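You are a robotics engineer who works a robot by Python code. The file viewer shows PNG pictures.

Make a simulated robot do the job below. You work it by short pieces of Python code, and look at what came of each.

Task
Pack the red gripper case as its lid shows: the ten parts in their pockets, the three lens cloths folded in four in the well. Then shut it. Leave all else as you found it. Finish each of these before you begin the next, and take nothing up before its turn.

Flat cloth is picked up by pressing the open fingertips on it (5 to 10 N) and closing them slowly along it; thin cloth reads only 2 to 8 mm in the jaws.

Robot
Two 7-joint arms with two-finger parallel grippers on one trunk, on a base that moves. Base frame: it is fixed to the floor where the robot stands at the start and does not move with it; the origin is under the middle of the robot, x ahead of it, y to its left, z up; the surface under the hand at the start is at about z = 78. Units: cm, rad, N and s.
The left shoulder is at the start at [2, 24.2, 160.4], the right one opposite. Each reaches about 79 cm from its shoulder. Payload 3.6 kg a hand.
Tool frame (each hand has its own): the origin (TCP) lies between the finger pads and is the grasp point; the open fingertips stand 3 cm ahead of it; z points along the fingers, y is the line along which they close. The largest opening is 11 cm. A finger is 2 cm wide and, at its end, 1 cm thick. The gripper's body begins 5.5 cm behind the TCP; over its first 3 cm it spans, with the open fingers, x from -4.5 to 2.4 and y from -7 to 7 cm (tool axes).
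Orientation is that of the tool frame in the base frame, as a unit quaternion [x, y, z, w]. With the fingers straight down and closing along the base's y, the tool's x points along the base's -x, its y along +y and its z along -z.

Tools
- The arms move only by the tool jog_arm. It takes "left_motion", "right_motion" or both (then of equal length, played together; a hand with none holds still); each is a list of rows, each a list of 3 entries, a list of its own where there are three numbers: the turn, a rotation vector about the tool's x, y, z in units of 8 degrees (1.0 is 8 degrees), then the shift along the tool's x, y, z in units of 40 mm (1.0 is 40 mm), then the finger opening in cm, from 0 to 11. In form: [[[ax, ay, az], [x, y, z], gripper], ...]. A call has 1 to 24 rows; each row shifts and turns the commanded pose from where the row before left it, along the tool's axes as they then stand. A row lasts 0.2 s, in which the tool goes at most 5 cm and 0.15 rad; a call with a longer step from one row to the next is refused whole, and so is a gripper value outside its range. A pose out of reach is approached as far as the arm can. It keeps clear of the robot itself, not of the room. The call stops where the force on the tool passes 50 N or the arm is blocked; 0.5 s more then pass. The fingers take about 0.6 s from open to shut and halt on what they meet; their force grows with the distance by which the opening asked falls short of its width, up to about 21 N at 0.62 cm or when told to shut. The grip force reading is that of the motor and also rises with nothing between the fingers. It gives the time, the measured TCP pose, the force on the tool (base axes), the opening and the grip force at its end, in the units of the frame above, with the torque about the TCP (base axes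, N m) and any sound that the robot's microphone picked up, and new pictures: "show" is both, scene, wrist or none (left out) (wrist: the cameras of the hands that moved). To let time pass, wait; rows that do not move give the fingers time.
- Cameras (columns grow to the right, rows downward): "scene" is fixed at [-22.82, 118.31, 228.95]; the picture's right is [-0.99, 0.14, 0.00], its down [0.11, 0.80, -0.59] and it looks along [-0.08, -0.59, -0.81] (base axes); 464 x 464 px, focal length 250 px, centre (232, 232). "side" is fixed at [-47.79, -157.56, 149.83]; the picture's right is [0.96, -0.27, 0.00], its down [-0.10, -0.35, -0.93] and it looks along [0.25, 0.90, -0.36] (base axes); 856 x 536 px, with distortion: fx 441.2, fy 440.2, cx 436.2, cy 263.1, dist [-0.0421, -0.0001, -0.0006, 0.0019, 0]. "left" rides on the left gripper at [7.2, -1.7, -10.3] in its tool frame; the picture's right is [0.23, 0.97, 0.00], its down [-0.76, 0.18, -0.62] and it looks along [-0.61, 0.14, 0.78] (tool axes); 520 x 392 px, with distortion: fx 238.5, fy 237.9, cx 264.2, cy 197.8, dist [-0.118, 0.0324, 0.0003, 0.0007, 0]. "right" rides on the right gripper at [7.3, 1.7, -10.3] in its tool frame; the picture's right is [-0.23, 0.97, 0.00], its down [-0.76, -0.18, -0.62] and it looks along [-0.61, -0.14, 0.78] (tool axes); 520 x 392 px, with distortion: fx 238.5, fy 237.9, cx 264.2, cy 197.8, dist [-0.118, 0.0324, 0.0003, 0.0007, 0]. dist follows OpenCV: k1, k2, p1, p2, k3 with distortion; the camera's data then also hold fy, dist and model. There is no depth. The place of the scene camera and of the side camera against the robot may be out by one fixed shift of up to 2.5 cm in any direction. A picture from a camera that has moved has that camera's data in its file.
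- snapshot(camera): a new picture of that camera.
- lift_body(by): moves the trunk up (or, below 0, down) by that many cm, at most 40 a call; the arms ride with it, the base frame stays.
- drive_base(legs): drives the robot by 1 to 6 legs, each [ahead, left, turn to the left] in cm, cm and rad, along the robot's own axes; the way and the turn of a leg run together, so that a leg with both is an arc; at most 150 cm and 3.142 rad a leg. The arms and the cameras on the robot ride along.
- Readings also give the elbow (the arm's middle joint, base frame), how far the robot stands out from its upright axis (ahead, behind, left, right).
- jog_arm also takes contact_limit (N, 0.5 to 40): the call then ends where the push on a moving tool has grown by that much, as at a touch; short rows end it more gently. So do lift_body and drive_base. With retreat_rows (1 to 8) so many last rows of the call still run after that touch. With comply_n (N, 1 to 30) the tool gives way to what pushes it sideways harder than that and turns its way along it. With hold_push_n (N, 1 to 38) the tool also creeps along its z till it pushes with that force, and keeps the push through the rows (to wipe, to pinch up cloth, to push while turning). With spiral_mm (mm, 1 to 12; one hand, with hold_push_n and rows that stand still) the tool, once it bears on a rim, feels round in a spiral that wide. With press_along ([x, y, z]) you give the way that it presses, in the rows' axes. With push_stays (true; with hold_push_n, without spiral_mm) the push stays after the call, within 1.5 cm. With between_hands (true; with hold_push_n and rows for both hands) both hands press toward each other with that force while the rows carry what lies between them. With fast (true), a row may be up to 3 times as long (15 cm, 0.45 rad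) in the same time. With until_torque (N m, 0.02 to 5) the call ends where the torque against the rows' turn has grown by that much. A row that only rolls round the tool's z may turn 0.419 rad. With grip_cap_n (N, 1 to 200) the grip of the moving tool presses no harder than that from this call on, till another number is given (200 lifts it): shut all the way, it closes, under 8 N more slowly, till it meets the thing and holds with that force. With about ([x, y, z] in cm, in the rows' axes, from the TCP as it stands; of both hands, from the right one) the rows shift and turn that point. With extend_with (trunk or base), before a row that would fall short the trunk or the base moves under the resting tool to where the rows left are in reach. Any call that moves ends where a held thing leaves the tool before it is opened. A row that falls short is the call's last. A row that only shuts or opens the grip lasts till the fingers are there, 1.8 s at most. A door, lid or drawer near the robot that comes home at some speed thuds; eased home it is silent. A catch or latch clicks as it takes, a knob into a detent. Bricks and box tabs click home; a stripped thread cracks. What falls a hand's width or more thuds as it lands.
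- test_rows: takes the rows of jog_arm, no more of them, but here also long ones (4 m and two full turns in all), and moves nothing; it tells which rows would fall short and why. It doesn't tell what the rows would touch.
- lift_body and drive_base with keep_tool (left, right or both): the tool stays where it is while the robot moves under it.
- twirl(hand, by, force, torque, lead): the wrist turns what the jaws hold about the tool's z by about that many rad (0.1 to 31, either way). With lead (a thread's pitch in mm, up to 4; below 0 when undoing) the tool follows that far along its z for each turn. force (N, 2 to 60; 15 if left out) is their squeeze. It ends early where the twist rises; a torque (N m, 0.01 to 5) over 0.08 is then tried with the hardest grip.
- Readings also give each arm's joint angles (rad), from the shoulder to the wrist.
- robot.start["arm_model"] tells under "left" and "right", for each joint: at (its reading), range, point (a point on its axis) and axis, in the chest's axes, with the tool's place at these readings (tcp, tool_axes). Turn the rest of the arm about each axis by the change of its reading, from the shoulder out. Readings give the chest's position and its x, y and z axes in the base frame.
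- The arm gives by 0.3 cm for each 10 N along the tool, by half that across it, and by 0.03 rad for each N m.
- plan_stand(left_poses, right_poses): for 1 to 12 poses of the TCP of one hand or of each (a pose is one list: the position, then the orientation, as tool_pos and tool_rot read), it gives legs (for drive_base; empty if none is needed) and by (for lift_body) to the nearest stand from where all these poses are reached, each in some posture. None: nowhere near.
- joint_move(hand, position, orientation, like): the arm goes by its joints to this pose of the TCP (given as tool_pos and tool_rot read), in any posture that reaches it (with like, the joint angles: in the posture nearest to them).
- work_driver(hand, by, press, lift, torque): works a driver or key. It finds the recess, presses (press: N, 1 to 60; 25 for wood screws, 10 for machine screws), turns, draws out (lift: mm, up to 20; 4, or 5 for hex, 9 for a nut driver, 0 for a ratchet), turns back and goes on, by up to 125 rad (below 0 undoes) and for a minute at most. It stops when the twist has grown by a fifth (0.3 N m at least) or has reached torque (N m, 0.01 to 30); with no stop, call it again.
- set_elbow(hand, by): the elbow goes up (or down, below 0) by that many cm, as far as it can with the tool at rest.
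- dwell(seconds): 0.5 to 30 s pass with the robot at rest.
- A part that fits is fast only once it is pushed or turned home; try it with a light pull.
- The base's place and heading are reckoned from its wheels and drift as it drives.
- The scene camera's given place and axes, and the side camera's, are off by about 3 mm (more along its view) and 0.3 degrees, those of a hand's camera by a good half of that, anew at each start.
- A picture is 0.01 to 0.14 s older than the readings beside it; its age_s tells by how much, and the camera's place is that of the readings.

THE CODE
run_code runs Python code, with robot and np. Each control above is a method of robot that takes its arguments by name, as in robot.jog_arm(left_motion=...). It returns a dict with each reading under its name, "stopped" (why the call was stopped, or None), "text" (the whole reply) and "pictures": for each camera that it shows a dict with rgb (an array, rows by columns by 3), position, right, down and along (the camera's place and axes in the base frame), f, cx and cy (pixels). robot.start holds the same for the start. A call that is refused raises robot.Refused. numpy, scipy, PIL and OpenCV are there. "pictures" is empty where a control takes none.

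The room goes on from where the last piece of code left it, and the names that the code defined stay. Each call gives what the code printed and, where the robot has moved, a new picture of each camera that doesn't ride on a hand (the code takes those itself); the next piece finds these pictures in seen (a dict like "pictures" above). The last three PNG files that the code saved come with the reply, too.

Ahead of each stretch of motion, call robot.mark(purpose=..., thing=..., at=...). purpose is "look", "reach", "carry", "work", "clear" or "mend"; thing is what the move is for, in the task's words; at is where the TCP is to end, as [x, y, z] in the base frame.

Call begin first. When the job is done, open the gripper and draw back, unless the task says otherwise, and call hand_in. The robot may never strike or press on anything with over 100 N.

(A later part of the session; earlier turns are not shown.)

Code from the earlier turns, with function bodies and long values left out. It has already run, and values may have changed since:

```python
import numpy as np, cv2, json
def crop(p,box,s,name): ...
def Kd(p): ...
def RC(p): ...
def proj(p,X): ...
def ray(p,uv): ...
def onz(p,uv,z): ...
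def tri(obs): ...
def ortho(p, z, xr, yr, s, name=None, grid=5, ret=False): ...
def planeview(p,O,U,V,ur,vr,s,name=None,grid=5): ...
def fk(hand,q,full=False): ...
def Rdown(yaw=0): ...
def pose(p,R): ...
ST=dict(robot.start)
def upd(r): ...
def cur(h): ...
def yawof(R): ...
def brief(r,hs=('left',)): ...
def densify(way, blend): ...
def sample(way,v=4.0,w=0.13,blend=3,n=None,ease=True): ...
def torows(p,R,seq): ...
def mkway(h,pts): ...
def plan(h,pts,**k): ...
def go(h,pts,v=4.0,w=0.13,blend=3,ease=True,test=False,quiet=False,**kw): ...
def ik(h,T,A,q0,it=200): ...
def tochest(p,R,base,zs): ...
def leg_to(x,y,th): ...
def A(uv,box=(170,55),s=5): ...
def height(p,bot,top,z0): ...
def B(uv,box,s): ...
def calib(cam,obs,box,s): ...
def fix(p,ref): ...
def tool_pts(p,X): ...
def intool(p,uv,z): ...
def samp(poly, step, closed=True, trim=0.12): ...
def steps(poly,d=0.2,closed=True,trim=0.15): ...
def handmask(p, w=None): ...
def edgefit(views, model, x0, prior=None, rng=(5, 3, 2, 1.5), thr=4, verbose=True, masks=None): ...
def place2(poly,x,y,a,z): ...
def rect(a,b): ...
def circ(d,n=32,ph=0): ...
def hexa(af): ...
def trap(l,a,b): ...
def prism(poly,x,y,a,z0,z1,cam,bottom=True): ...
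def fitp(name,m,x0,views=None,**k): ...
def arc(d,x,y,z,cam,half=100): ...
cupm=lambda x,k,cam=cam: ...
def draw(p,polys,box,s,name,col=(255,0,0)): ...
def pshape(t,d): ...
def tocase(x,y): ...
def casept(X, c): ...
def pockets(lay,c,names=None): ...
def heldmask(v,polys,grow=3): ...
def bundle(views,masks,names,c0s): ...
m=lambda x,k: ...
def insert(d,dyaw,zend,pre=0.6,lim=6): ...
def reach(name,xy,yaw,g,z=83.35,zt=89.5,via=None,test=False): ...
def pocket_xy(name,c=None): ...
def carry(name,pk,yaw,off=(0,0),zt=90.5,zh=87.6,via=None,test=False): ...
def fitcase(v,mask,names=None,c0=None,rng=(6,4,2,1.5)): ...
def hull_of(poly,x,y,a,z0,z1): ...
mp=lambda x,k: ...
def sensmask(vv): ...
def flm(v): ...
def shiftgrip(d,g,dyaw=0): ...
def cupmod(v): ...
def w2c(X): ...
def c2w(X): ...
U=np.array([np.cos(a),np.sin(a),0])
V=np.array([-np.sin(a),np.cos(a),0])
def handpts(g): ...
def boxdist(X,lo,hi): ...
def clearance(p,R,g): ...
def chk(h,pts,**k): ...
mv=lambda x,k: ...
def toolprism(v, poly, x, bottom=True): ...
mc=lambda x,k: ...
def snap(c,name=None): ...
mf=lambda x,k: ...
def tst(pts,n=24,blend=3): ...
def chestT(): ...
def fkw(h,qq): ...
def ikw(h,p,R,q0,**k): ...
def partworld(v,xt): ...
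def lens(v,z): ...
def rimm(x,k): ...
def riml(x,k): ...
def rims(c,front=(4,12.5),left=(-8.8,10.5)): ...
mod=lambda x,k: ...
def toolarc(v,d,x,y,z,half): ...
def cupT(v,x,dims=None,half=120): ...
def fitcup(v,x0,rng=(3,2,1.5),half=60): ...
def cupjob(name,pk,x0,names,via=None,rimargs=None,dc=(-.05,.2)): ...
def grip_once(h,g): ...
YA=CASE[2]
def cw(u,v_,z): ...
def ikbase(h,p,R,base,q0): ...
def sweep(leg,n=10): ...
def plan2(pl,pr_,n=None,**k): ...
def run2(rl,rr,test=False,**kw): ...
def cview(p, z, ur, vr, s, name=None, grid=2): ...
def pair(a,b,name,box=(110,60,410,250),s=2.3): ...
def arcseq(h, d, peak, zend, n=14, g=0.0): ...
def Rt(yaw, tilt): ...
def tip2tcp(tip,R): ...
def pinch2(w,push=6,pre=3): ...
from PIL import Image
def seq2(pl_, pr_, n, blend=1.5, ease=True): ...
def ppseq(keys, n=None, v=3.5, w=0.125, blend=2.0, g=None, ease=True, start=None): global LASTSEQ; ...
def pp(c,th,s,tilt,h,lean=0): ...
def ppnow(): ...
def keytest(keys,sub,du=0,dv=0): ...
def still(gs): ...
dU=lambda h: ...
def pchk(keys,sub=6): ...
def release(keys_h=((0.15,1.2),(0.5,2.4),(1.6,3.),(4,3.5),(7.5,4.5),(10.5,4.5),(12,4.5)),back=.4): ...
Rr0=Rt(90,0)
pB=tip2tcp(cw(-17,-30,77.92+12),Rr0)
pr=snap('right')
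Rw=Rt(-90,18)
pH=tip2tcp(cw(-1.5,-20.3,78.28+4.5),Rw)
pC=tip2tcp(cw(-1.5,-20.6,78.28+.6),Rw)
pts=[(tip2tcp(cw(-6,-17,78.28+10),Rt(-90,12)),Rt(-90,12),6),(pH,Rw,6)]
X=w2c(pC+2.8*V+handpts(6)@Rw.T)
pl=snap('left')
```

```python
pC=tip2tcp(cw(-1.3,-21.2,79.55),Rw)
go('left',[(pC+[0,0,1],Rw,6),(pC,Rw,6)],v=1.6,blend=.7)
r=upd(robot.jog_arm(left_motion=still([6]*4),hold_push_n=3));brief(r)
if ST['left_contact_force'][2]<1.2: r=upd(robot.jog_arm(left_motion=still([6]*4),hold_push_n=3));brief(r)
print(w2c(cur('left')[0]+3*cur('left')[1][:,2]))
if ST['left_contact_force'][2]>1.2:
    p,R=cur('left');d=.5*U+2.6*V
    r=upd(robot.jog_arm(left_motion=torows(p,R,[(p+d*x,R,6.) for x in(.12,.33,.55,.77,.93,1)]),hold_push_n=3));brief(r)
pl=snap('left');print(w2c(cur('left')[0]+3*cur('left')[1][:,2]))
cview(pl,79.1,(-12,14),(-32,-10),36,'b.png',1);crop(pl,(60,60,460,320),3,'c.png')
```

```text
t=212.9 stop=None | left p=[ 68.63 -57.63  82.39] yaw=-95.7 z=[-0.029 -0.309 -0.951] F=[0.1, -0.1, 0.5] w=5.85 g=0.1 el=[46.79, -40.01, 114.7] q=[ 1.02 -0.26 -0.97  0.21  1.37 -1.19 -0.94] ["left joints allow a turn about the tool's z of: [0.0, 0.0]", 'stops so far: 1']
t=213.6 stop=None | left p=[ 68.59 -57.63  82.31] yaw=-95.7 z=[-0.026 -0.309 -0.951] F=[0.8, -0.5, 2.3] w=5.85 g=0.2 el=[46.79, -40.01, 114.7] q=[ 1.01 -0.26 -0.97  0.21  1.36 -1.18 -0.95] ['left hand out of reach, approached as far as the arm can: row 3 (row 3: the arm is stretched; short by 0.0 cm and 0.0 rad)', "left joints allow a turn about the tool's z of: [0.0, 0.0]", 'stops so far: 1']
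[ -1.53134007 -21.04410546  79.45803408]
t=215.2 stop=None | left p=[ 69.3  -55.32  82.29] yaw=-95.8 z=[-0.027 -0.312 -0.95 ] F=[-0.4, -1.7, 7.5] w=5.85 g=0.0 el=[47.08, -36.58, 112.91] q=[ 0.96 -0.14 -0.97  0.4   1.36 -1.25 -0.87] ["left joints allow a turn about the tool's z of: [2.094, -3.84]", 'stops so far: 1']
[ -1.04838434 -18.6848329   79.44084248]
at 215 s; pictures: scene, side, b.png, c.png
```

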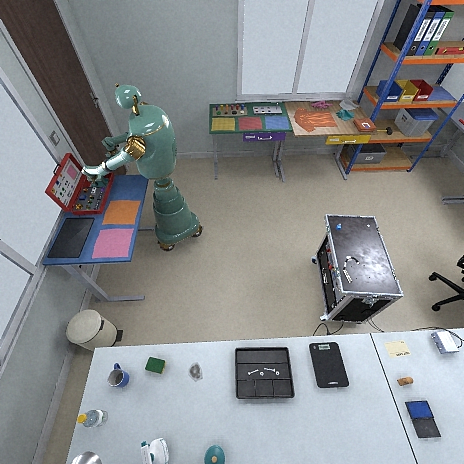

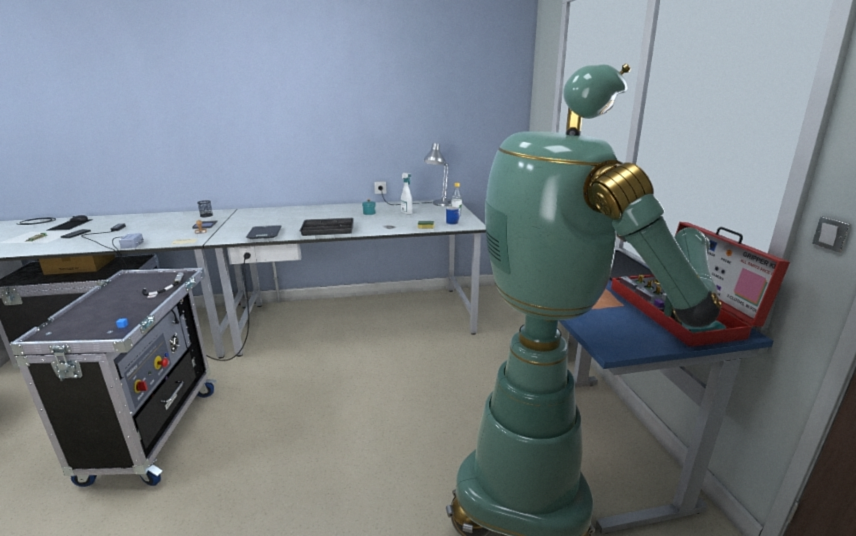

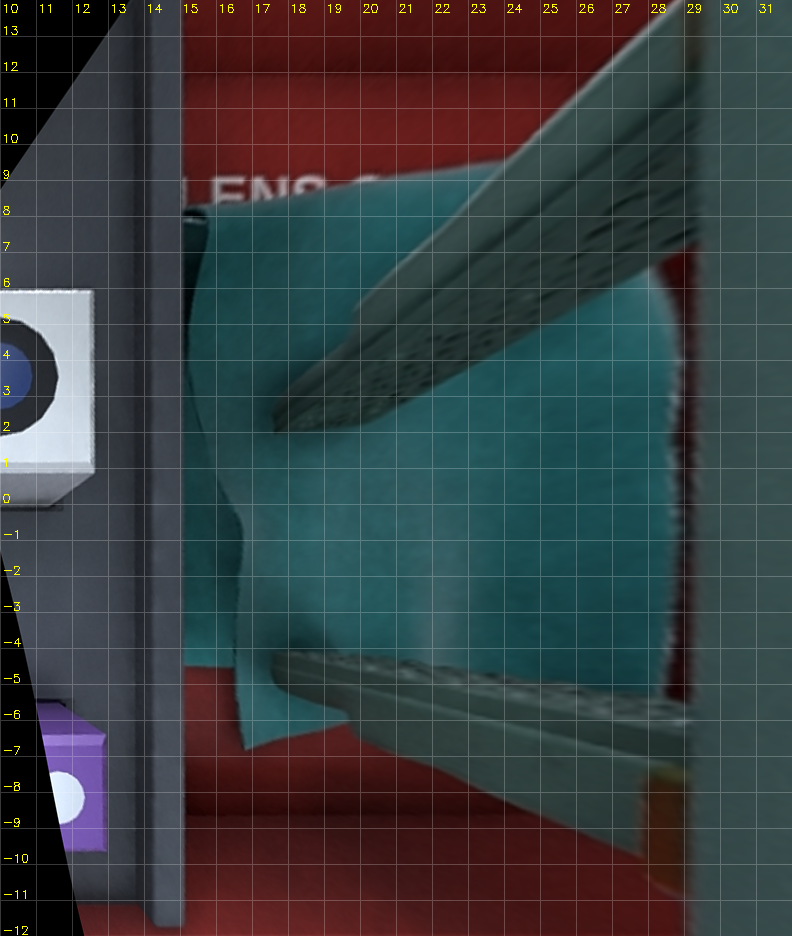

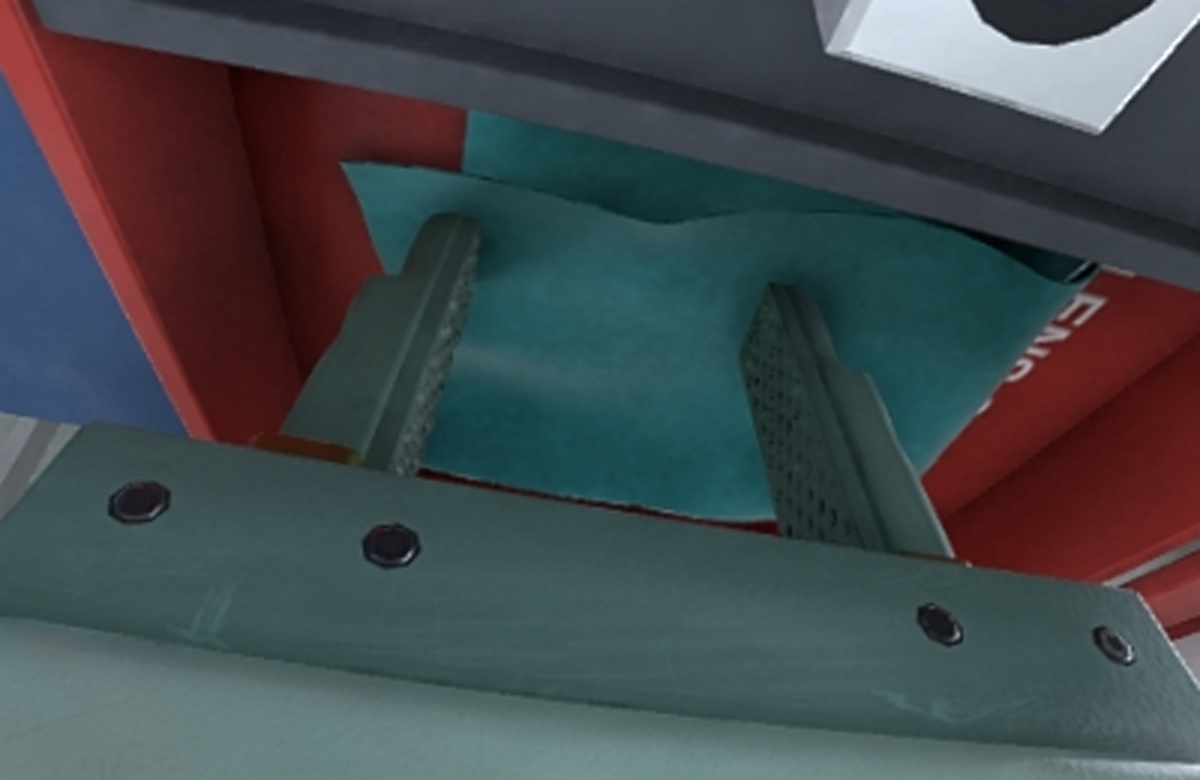

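```python
p,R=cur('left')
go('left',[(p+[0,0,2],Rw,6),(p+[0,0,6.5]-1.5*V-.5*U,Rt(-90,12),6)],v=2.2,blend=1)
pl=snap('left');pr=snap('right')
a=cview(pl,79.1,(-12,14),(-32,-10),32,None,1);b=cview(pr,78.8,(-12,14),(-32,-10),32,None,1)
Image.fromarray(np.concatenate([a,b],1)).save('b.png');crop(pl,(60,0,460,260),3,'c.png')
```

```text
t=216.7 stop=None | left p=[ 68.61 -56.66  88.48] yaw=-95.3 z=[-0.022 -0.203 -0.979] F=[0.1, -0.1, 0.1] w=5.85 g=0.0 el=[47.61, -33.99, 112.6] q=[ 0.97 -0.06 -1.02  0.8   1.35 -1.59 -0.44] ["left joints allow a turn about the tool's z of: [2.443, -3.491]", 'stops so far: 1']
at 217 s; pictures: scene, side, b.png, c.png
```

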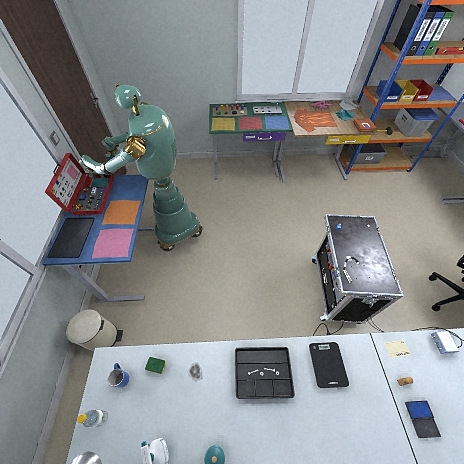

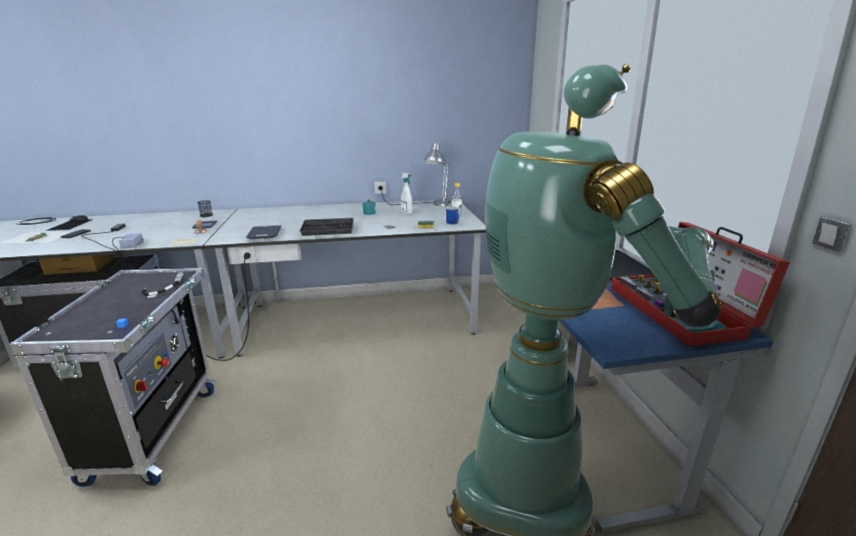

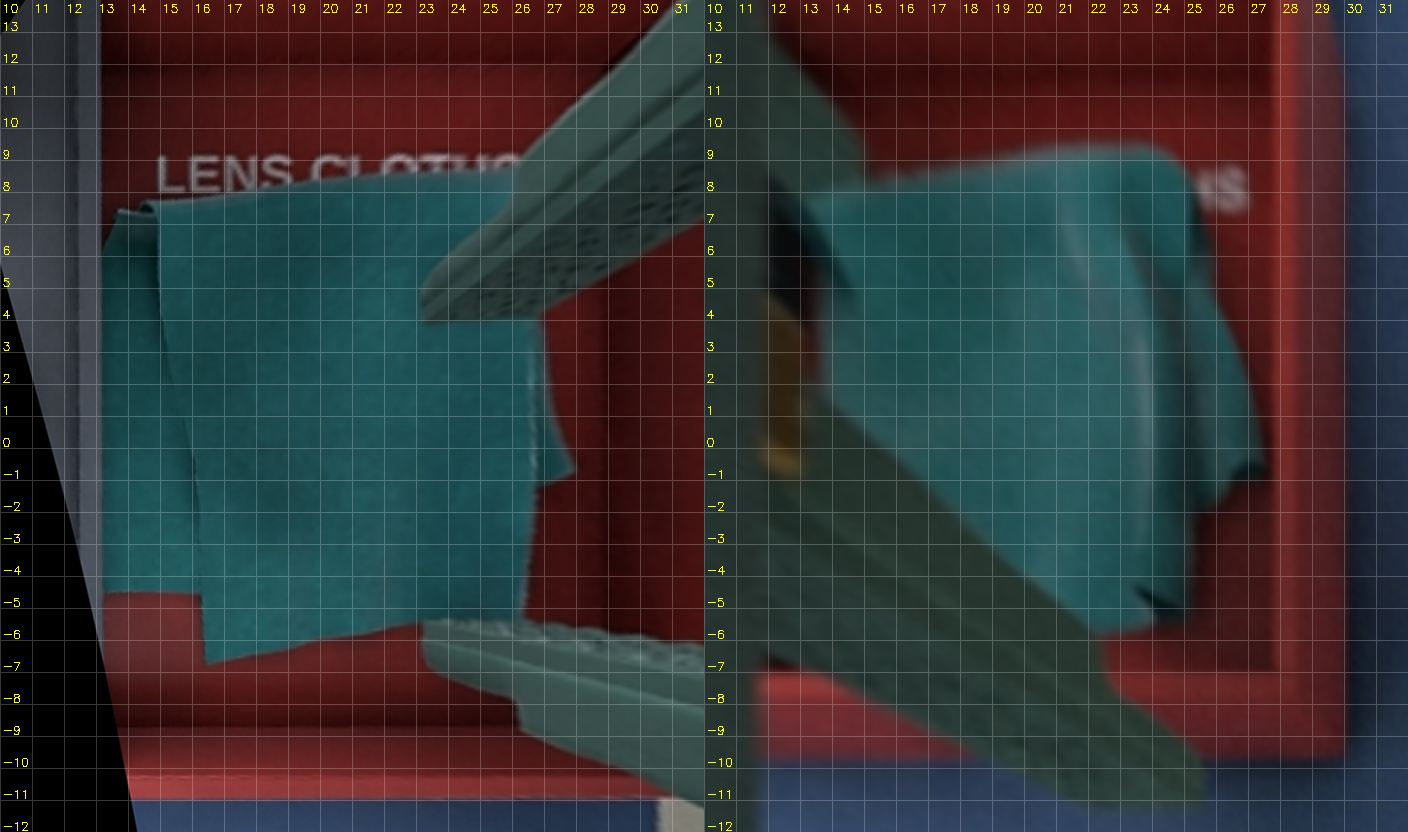

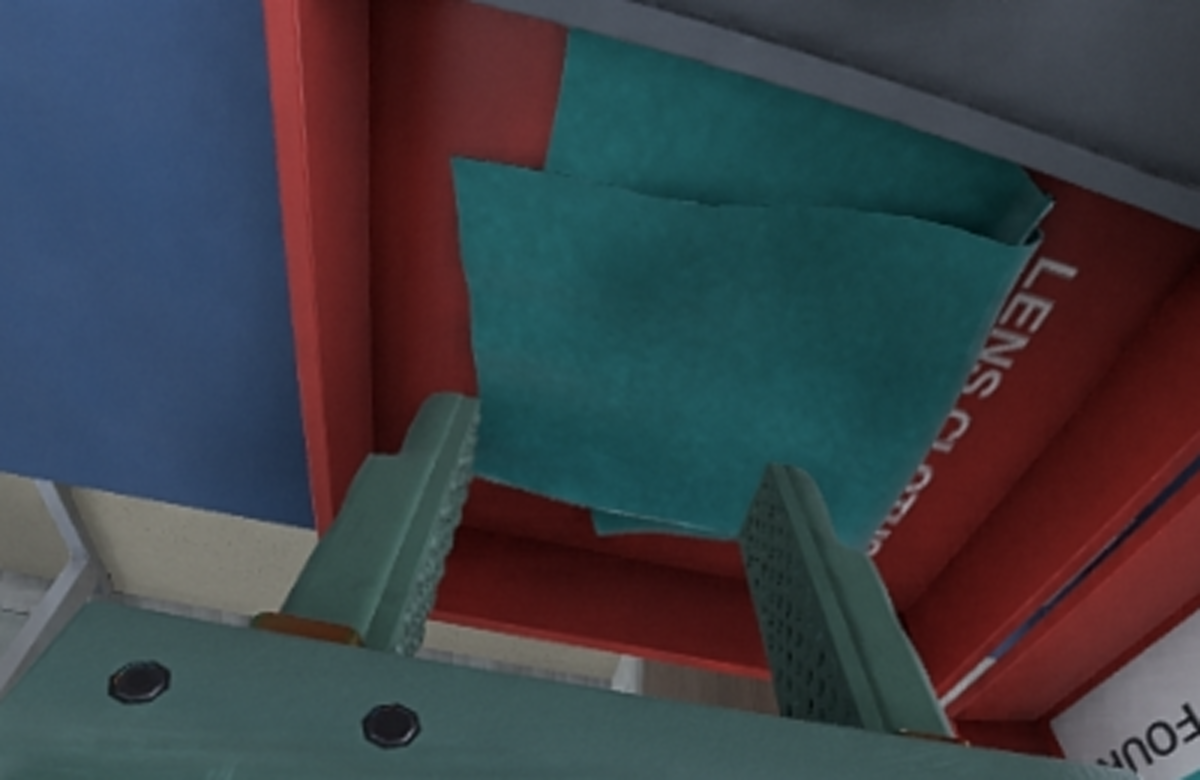

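```python
def Rl(hand,tilt,lean): return pp((0,0),0,5,tilt,0,lean)[hand][1]
Rc=Rl('left',8,-5)
pC=tip2tcp(cw(-6.35,-18.15,79.3),Rc);d=1.0*U+3.0*V
pts=[(pC+[0,0,3]+.5*U,Rc,0),(pC,Rc,0)]
go('left',pts+[(pC-[0,0,.6],Rc,0),(pC+d-[0,0,.6],Rc,0)],v=2,blend=1,test=True)
for q in(pC,pC+d):
    X=w2c(q-[0,0,.2]+np.r_[handpts(0),[(x,s*1.8,z) for x in(-1,1) for s in(1,-1) for z in(0,-.6,-1.2)]]@Rc.T)
    print([round(boxdist(X,np.array(lo),np.array(hi)).min(),2) for lo,hi in(((-9.5,-30.3,78),(-8.9,14,82.95)),((-10,-12.55,78),(12,14,82.9)),((-9,-11,78),(11,13,85.3)))])
```

```text
8 rows: every row is in reach
[np.float64(1.0), np.float64(4.03), np.float64(3.6)]
[np.float64(2.0), np.float64(1.03), np.float64(1.26)]
at 217 s; pictures: scene, side
```

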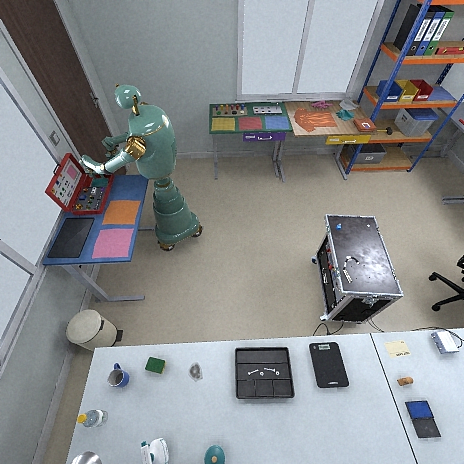

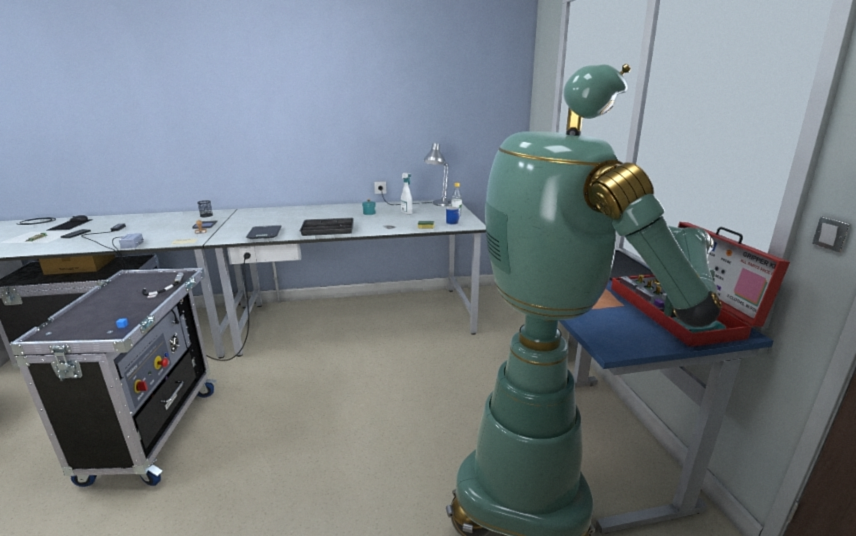

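```python
robot.mark(purpose='mend',thing='green lens cloth: even the corners',at=list(pC+d))
go('left',pts,v=2,blend=1)
r=upd(robot.jog_arm(left_motion=still([0]*4),hold_push_n=3));brief(r)
if ST['left_contact_force'][2]<1.2: r=upd(robot.jog_arm(left_motion=still([0]*4),hold_push_n=3));brief(r)
pl=snap('left');print(w2c(cur('left')[0]+3*cur('left')[1][:,2]))
cview(pl,78.95,(-11,3),(-26,-10),50,'b.png',1);
```

```text
t=218.2 stop=None | left p=[ 64.26 -54.84  82.26] yaw=-95.0 z=[-0.102 -0.128 -0.987] F=[0.2, 0.1, 0.3] w=0.00 g=16.7 el=[45.71, -34.13, 110.09] q=[ 0.87 -0.06 -1.06  0.75  1.31 -1.56 -0.45] ["left joints allow a turn about the tool's z of: [2.443, -3.491]", 'stops so far: 1']
t=219.4 stop=None | left p=[ 64.31 -54.86  82.17] yaw=-95.0 z=[-0.099 -0.128 -0.987] F=[0.3, 0.3, 3.8] w=0.00 g=16.6 el=[45.59, -34.2, 110.11] q=[ 0.87 -0.07 -1.06  0.74  1.3  -1.56 -0.45] ["left joints allow a turn about the tool's z of: [2.443, -3.491]", 'stops so far: 1']
[ -6.32867005 -18.18128963  79.20957576]
at 219 s; pictures: scene, side, b.png
```

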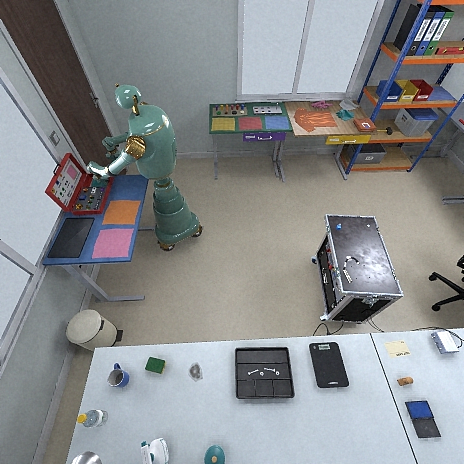

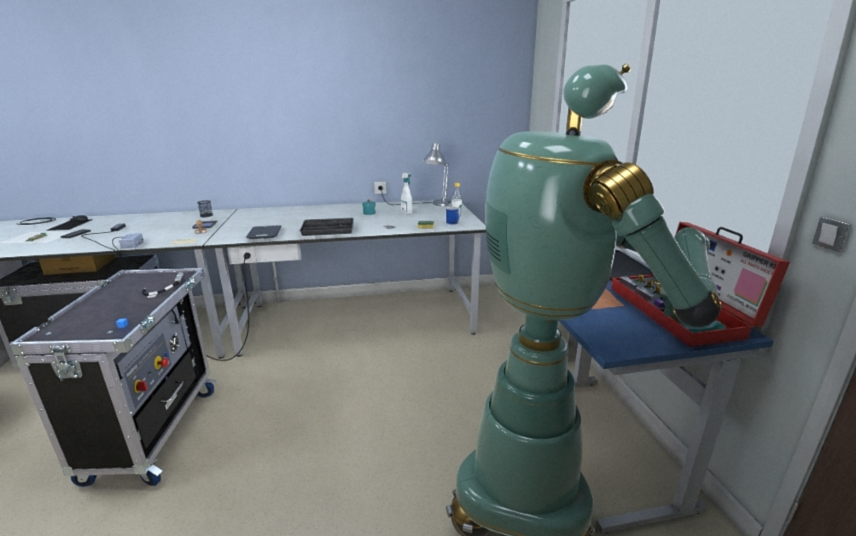

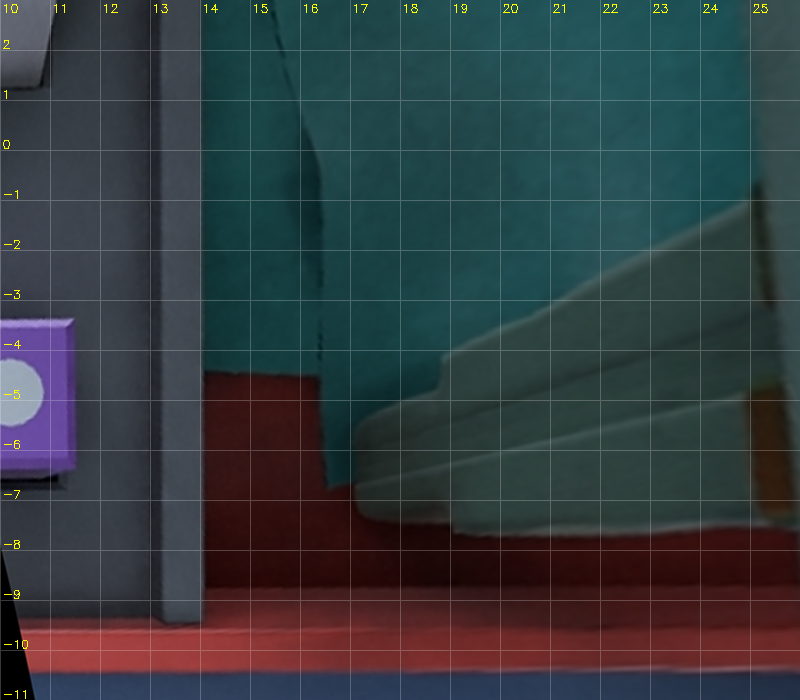

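```python
p,R=cur('left');d=1.1*U+3.0*V
r=upd(robot.jog_arm(left_motion=torows(p,R,[(p+d*x,R,0.) for x in(.12,.33,.55,.77,.93,1)]),hold_push_n=3));brief(r)
pl=snap('left');a=cview(pl,79.0,(-12,14),(-32,-10),32,None,1)
p,R=cur('left')
go('left',[(p+[0,0,2.5]-.3*V,R,0),(p+[0,0,8]-2*V+.5*U,Rt(-90,8),4.5)],v=2.4,blend=1)
pl=snap('left');pr=snap('right')
b=cview(pl,79.1,(-12,14),(-32,-10),32,None,1);c=cview(pr,78.8,(-12,14),(-32,-10),32,'c.png',1)
Image.fromarray(np.concatenate([a,b],1)).save('b.png')
```

```text
t=220.9 stop=None | left p=[ 65.67 -52.13  82.15] yaw=-95.1 z=[-0.098 -0.129 -0.987] F=[-0.9, -1.0, 5.8] w=0.00 g=16.4 el=[46.1, -32.59, 110.21] q=[ 0.88 -0.02 -1.03  0.74  1.32 -1.56 -0.51] ["left joints allow a turn about the tool's z of: [2.443, -3.665]", 'stops so far: 1']
t=222.4 stop=None | left p=[ 65.94 -54.01  89.97] yaw=-95.1 z=[-0.016 -0.139 -0.99 ] F=[-0.1, 0.0, 0.2] w=4.52 g=0.1 el=[46.8, -29.92, 110.61] q=[ 0.9   0.07 -1.02  1.11  1.38 -1.79 -0.2 ] ["left joints allow a turn about the tool's z of: [2.793, -3.316]", 'stops so far: 1']
at 222 s; pictures: scene, side, c.png, b.png
```

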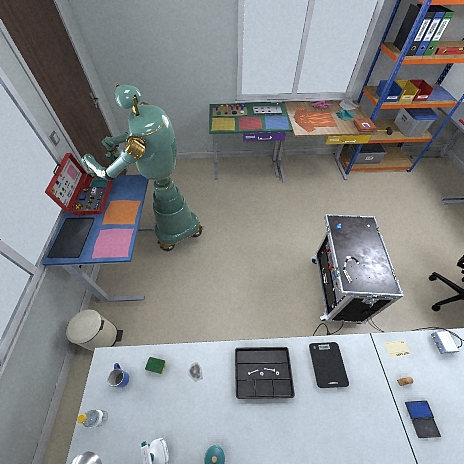

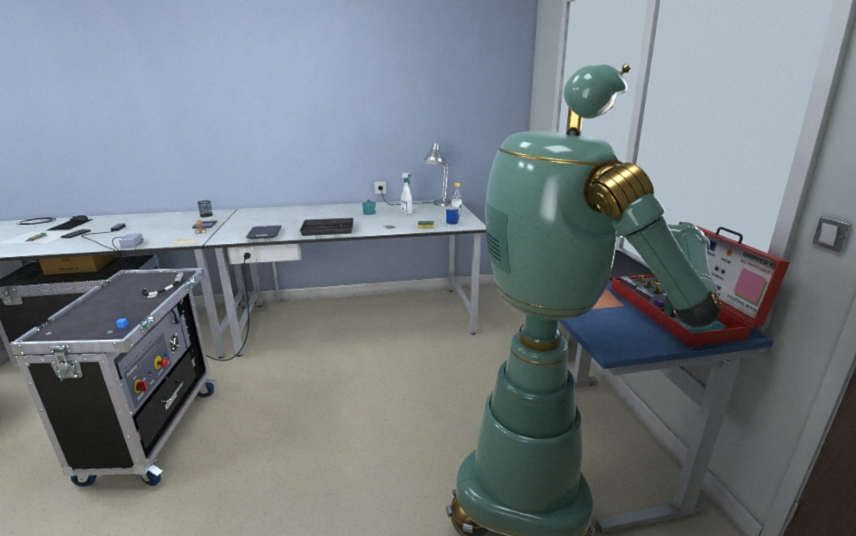

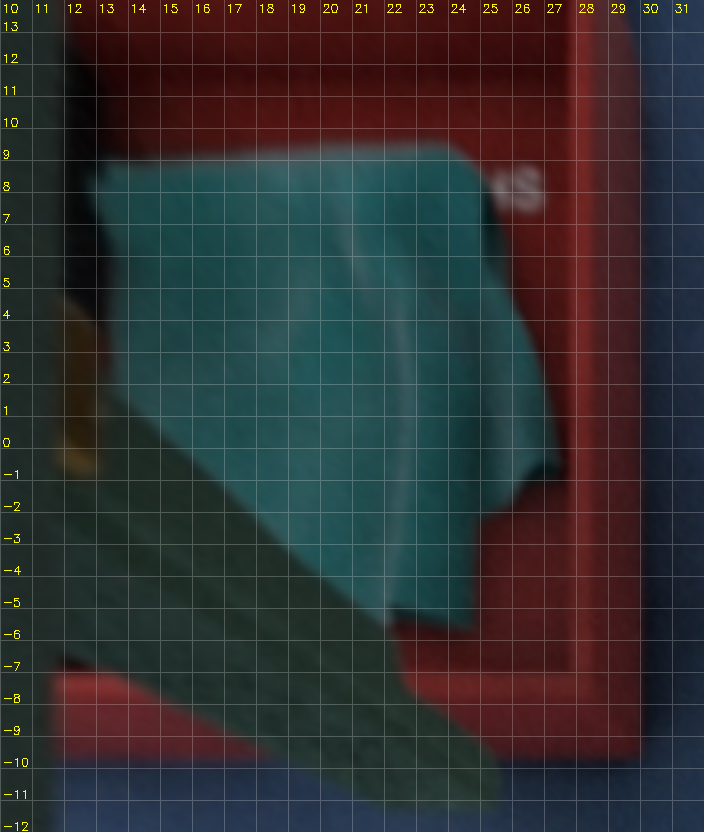

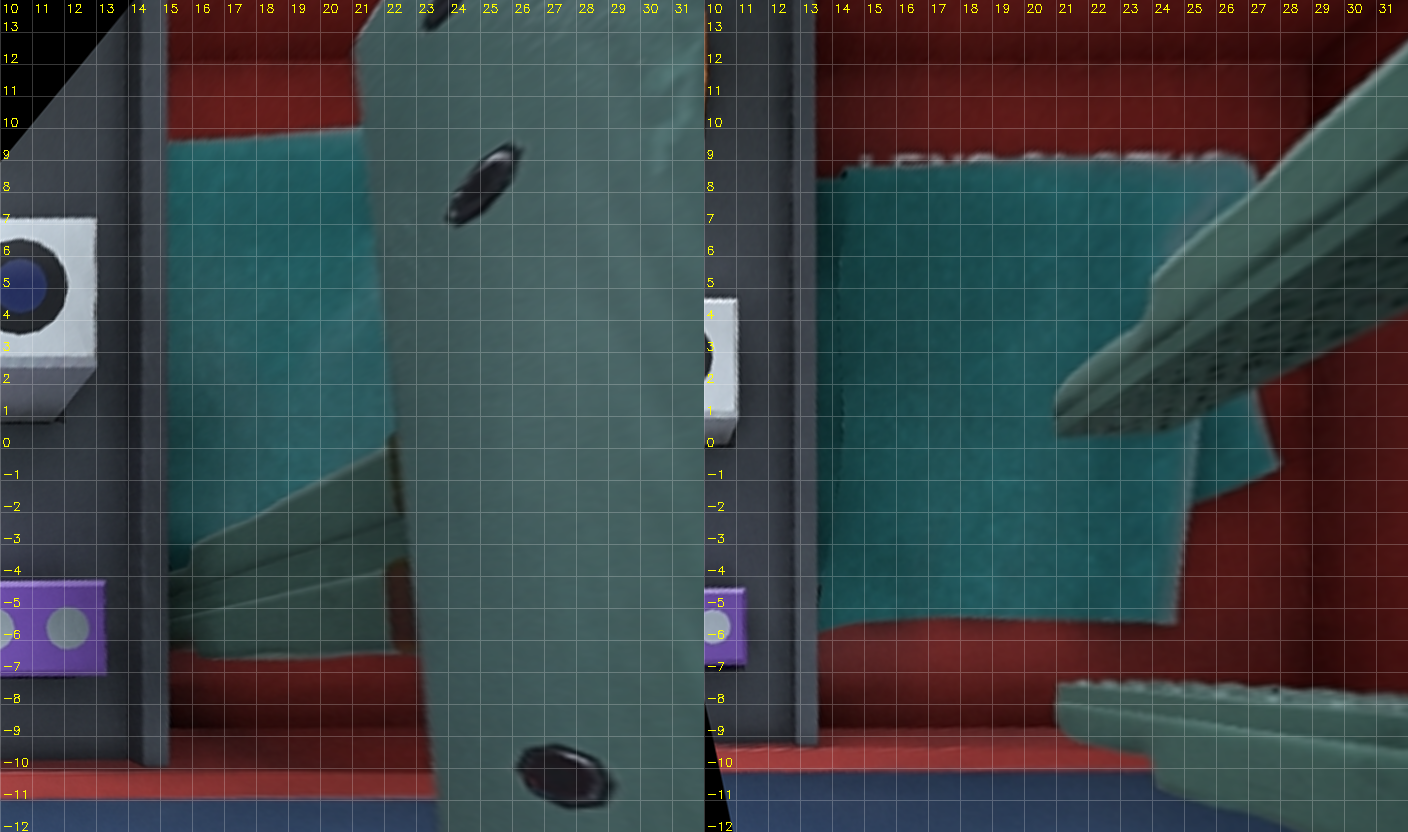

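```python
Rl0=Rt(-90,0);pA=tip2tcp(cw(-18,-8,78.28+12),Rl0)
robot.mark(purpose='reach',thing='orange lens cloth',at=list(cw(-24.6,23.9,81.4)))
go('left',[(tip2tcp(cw(-8,-14.5,78.28+12),Rl0),Rt(-90,4),4.),(pA,Rl0,4.)],v=3.5)
b=w2c(np.r_[ST['robot x, y, heading'][:2],0]);print(b,ppnow())
for bu in(-59.5,-61):
    du,dv=b[0]-bu,b[1]-12.9
    print(bu,end=' ');keytest([[-24.6,12.9,0,11,0,-1],[-15.5,12.9,0,11,0,13],[-30.5,12.9,0,11,0,0],[-29,12.9,0,11,0,7],[-24,12.9,-90,5,12,3.5],[-24,12.9,-90,5,12,-1],[-24,12.9,-90,5,12,13.5],[-23,12.9,0,5,12,13.5]],[2,2,3,1,5,1,2,5],du,dv)
```

```text
t=223.9 stop=None | left p=[ 53.45 -43.86  93.28] yaw=-95.6 z=[ 0.004 -0.004 -1.   ] F=[-0.1, -0.1, -0.1] w=3.95 g=0.0 el=[43.2, -16.9, 109.4] q=[ 0.77  0.49 -1.16  1.92  1.6  -2.15  0.37] ["left joints allow a turn about the tool's z of: [3.316, -2.618]", 'stops so far: 1']
[-54.0631688  -19.02788426   0.        ] [-17.46473649 -18.92076474   2.41106128  11.04622047   0.28245472
  12.060057     0.0403226 ]
-59.5 21 every row is in reach
-61 21 every row is in reach
at 224 s; pictures: scene, side
```

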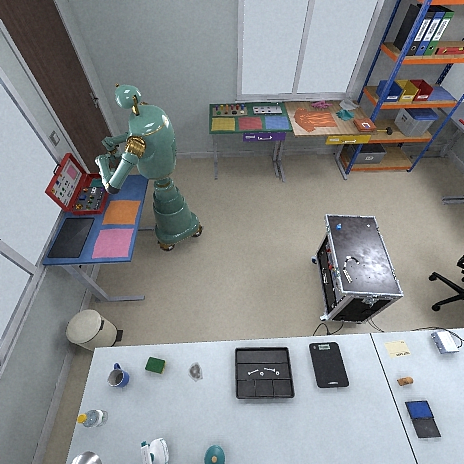

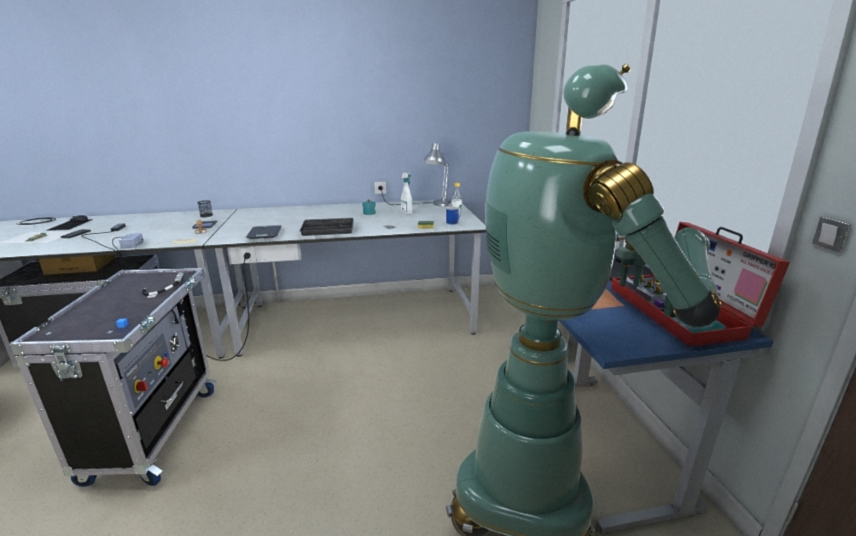

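```python
def drive_to(u,v,head=np.radians(YA)):
    q=cw(u,v,0);leg=leg_to(q[0],q[1],head);r=upd(robot.drive_base(legs=[leg]))
    print(np.round(leg,3),r['stopped'],ST['robot x, y, heading'],w2c(np.r_[ST['robot x, y, heading'][:2],0]),ppnow(),[l for l in r['text'].split('\n') if not any(l.startswith(k) for k in('t:','left','right','trunk tr','robot x','stands','chest'))]);return r
drive_to(-60,12.9,-0.085)
pl=snap('left','oL0');pr=snap('right','oR0')
Image.fromarray(np.concatenate([pl['rgb'],pr['rgb']],1)).resize((1560,588),Image.LANCZOS).save('a.png')
a=cview(pl,78.3,(-41,-9),(12,30),28,None,1);b=cview(pr,77.95,(-41,-9),(-4,14),28,None,1)
Image.fromarray(np.concatenate([a,b],1)).save('b.png')
```

```text
[-5.4620e+00  3.2013e+01 -6.0000e-03] None [13.83, -19.75, -0.084] [-59.70880693  12.29292783   0.        ] [-23.2808703   12.10260351   1.85755928  11.03697951   0.20123099
  12.040033    -0.12192322] ['stops so far: 1']
at 227 s; pictures: scene, side, a.png, b.png
```

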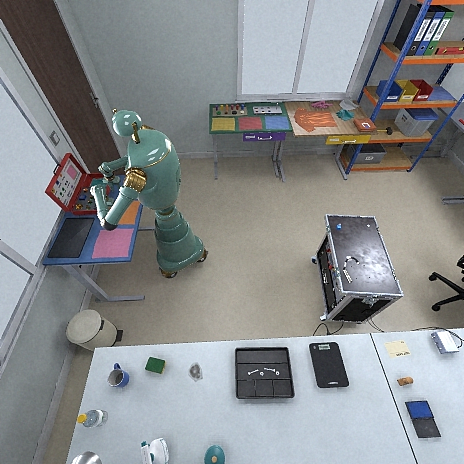

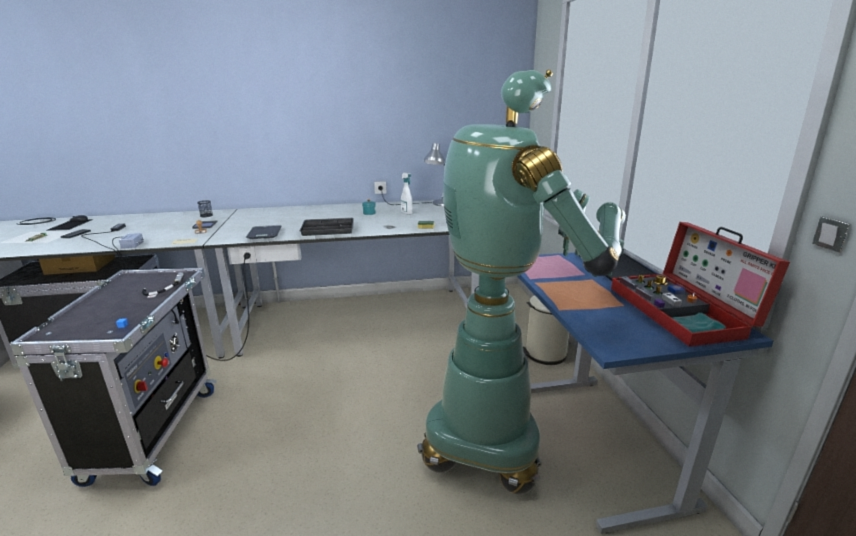

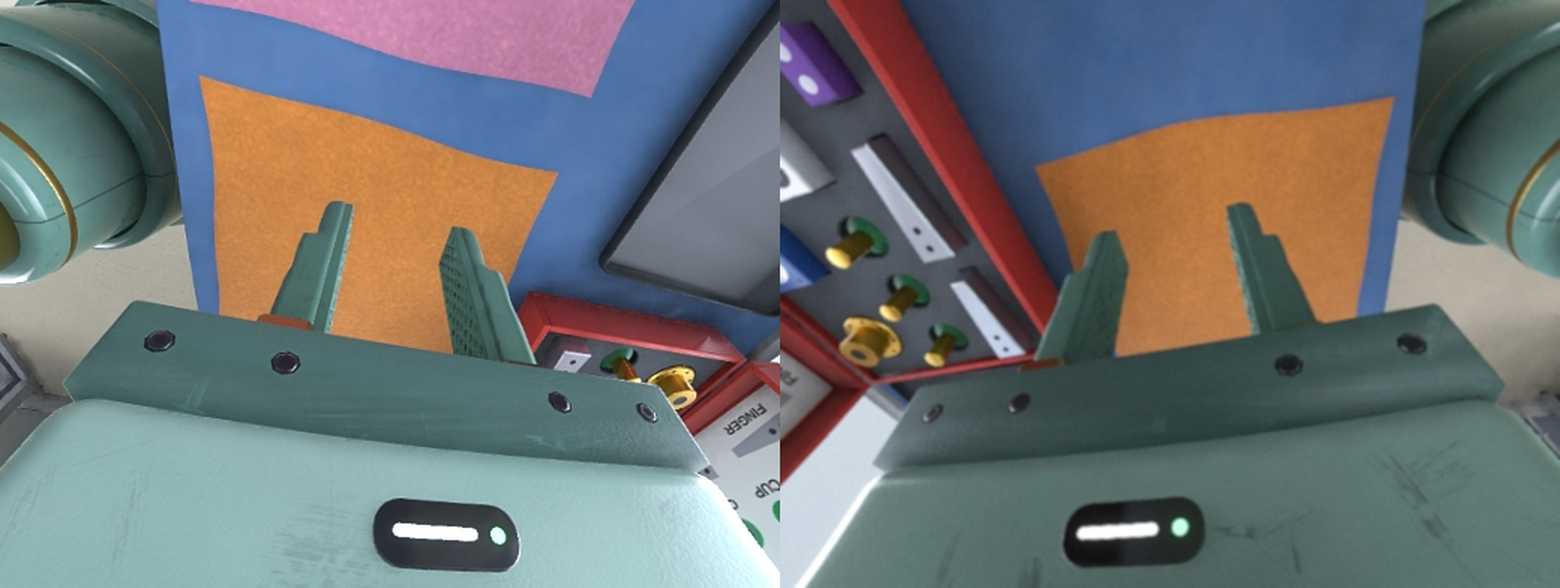

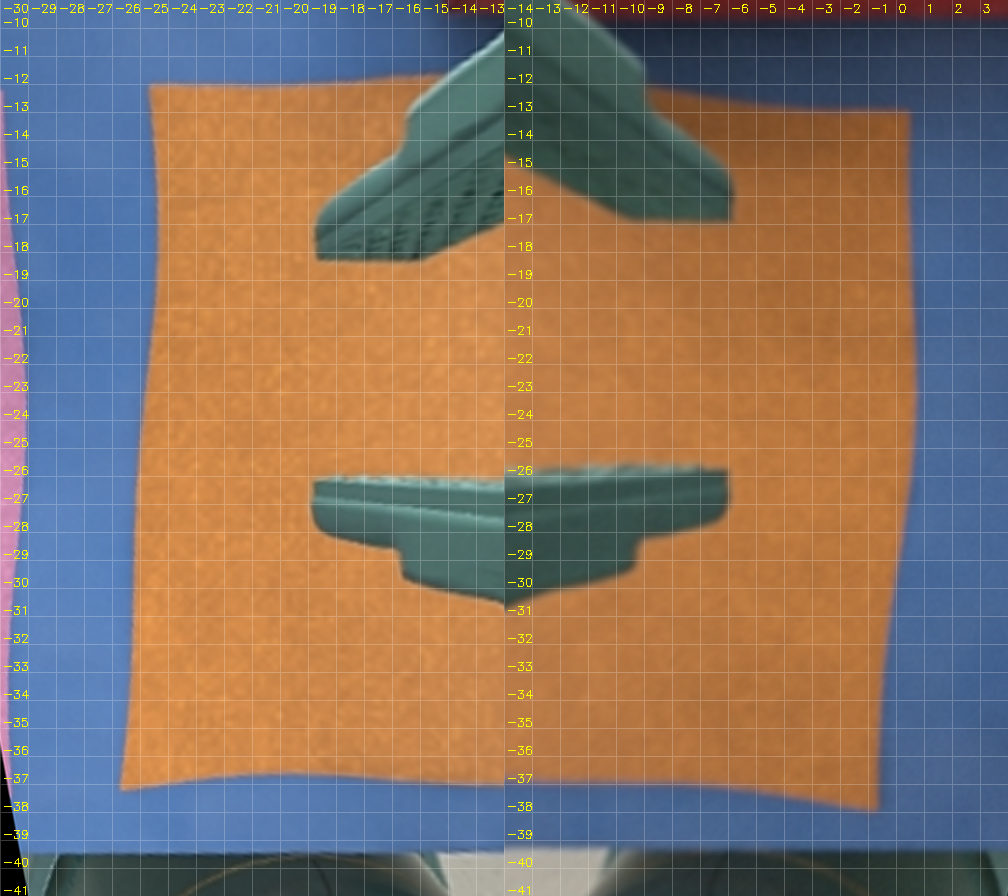

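```python
k0=[-25.32,12.17,-2.1,11.33,0,.3]
b=w2c(np.r_[ST['robot x, y, heading'][:2],0])
ok=keytest([k0[:5]+[-1],[-32.5,12.17,-2,11.33,0,13],[-17.3,12.17,-2,11.33,0,0],[-19,12.17,0,11,0,7],[-23.7,12.2,90,5,12,3.5],[-23.7,12.2,90,5,12,-1],[-23.7,12.2,90,5,12,13.5],[-23,12.2,0,5,12,13.5]],[2,2,3,1,5,1,2,5])
rl,rr=ppseq([k0[:5]+[3],k0],g=[4,4],v=2.8)
if run2(rl,rr,test=True):
    robot.mark(purpose='reach',thing='orange lens cloth',at=list(pp(k0[:2],*k0[2:])['left'][0]))
    run2(rl,rr)
    r=run2(still([4]*4),still([4]*4),hold_push_n=7)
    pl=snap('left');pr=snap('right')
    a=cview(pl,78.3,(-33,-17),(18,28),40,None,1);b=cview(pr,77.95,(-33,-17),(-4,6),40,None,1)
    Image.fromarray(np.concatenate([a,b],1)).save('b.png');print(ppnow())
```

```text
21 every row is in reach
6 every row is in reach
t=228.6 stop=None | left p=[ 49.56 -11.98  81.62] yaw=-97.9 z=[ 0.002  0.001 -1.   ] F=[0.1, 0.1, -0.1] w=3.95 g=0.0 el=[36.49, 13.41, 105.51] q=[ 0.58  0.44 -1.19  1.66  1.2  -1.79  0.01]| right p=[ 46.52 -34.42  81.18] yaw=82.3 z=[ 0.002  0.001 -1.   ] F=[0.0, 0.4, 0.1] w=4.14 g=0.0 el=[26.0, -54.82, 102.79] q=[ 0.39  0.39 -0.96  1.7   1.1  -1.91  0.01] ["left joints allow a turn about the tool's z of: [3.142, -3.491]", "right joints allow a turn about the tool's z of: [2.443, -3.142]", 'stops so far: 1']
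t=229.6 stop=None | left p=[ 49.5  -11.99  81.32] yaw=-97.9 z=[ 0.004  0.001 -1.   ] F=[-1.3, 1.5, 7.5] w=3.91 g=0.1 el=[36.39, 13.31, 105.4] q=[ 0.57  0.44 -1.19  1.65  1.19 -1.78  0.  ]| right p=[ 46.46 -34.4   80.92] yaw=82.5 z=[-0.003  0.    -1.   ] F=[-1.8, -0.5, 7.1] w=3.80 g=1.6 el=[26.1, -54.71, 102.8] q=[ 0.39  0.39 -0.96  1.68  1.1  -1.9  -0.  ] ["left joints allow a turn about the tool's z of: [3.142, -3.491]", "right joints allow a turn about the tool's z of: [2.618, -3.142]", 'stops so far: 1']
[-2.53836551e+01  1.21690410e+01 -2.22812708e+00  1.13104617e+01
 -5.42331376e-02  2.00209987e-02  3.77029071e-02]
at 230 s; pictures: scene, side, b.png
```

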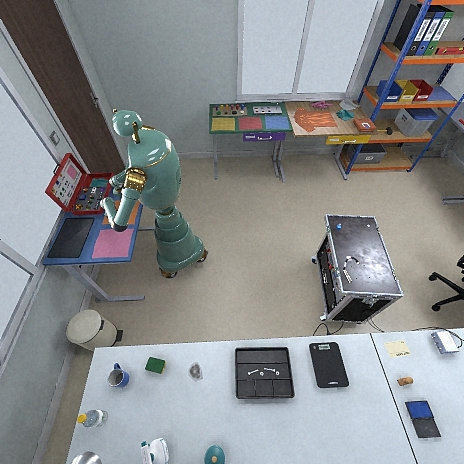

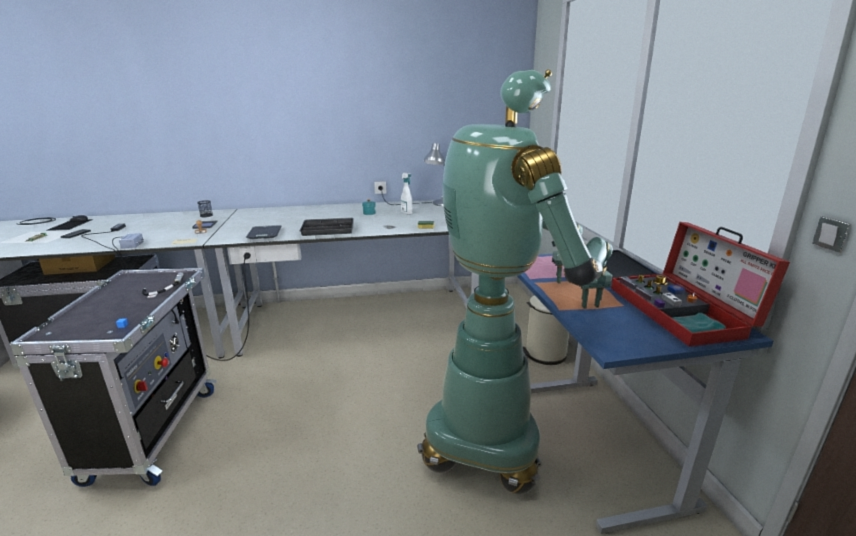

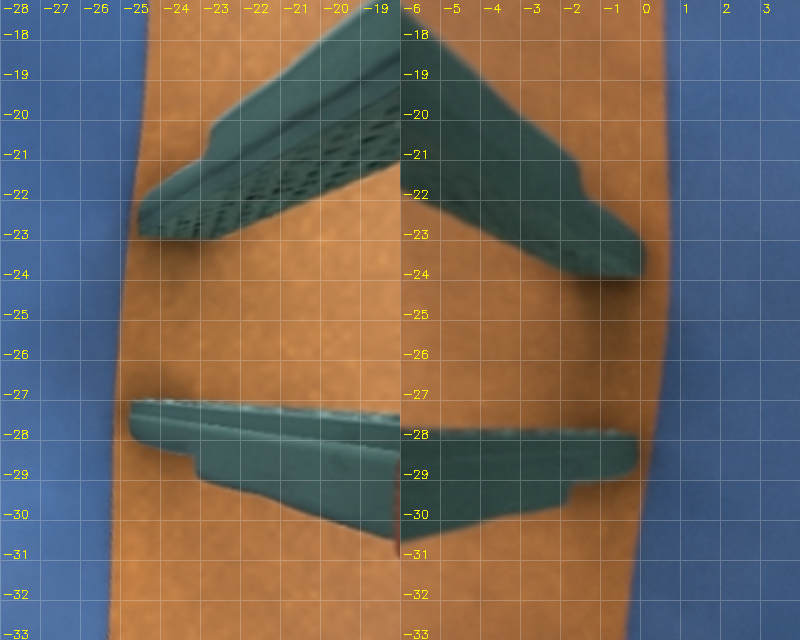

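```python
robot.mark(purpose='work',thing='orange lens cloth: pinch the centre line',at=list(cur('left')[0]))
gs=[3.4,2.85,2.3,1.75,0,0,0]
r=run2(still(gs),still(gs),hold_push_n=7)
pl=snap('left');pr=snap('right')
a=cview(pl,78.3,(-39,-11),(12,28),32,None,1);b=cview(pr,77.95,(-39,-11),(-4,12),32,None,1)
Image.fromarray(np.concatenate([a,b],1)).save('b.png');print(ppnow())
pair(pl,pr,'a.png',(165,90,365,230),3.8)
```

```text
t=236.8 stop=None | left p=[ 49.54 -12.04  81.31] yaw=-97.7 z=[ 0.006 -0.    -1.   ] F=[0.8, -0.6, 8.0] w=0.87 g=2.9 el=[36.39, 13.31, 105.4] q=[ 0.57  0.44 -1.19  1.65  1.18 -1.78  0.  ]| right p=[ 46.57 -34.43  80.9 ] yaw=82.1 z=[-0.001  0.002 -1.   ] F=[-0.8, 0.0, 6.4] w=0.23 g=14.6 el=[26.1, -54.71, 102.8] q=[ 0.39  0.39 -0.96  1.68  1.1  -1.9   0.  ] ["left joints allow a turn about the tool's z of: [3.142, -3.491]", "right joints allow a turn about the tool's z of: [2.618, -3.142]", 'stops so far: 1']
[-2.53008966e+01  1.21366259e+01 -2.06047535e+00  1.12916325e+01
  2.72052436e-02  5.02699996e-03  1.18684105e-01]
at 237 s; pictures: scene, side, b.png, a.png
```

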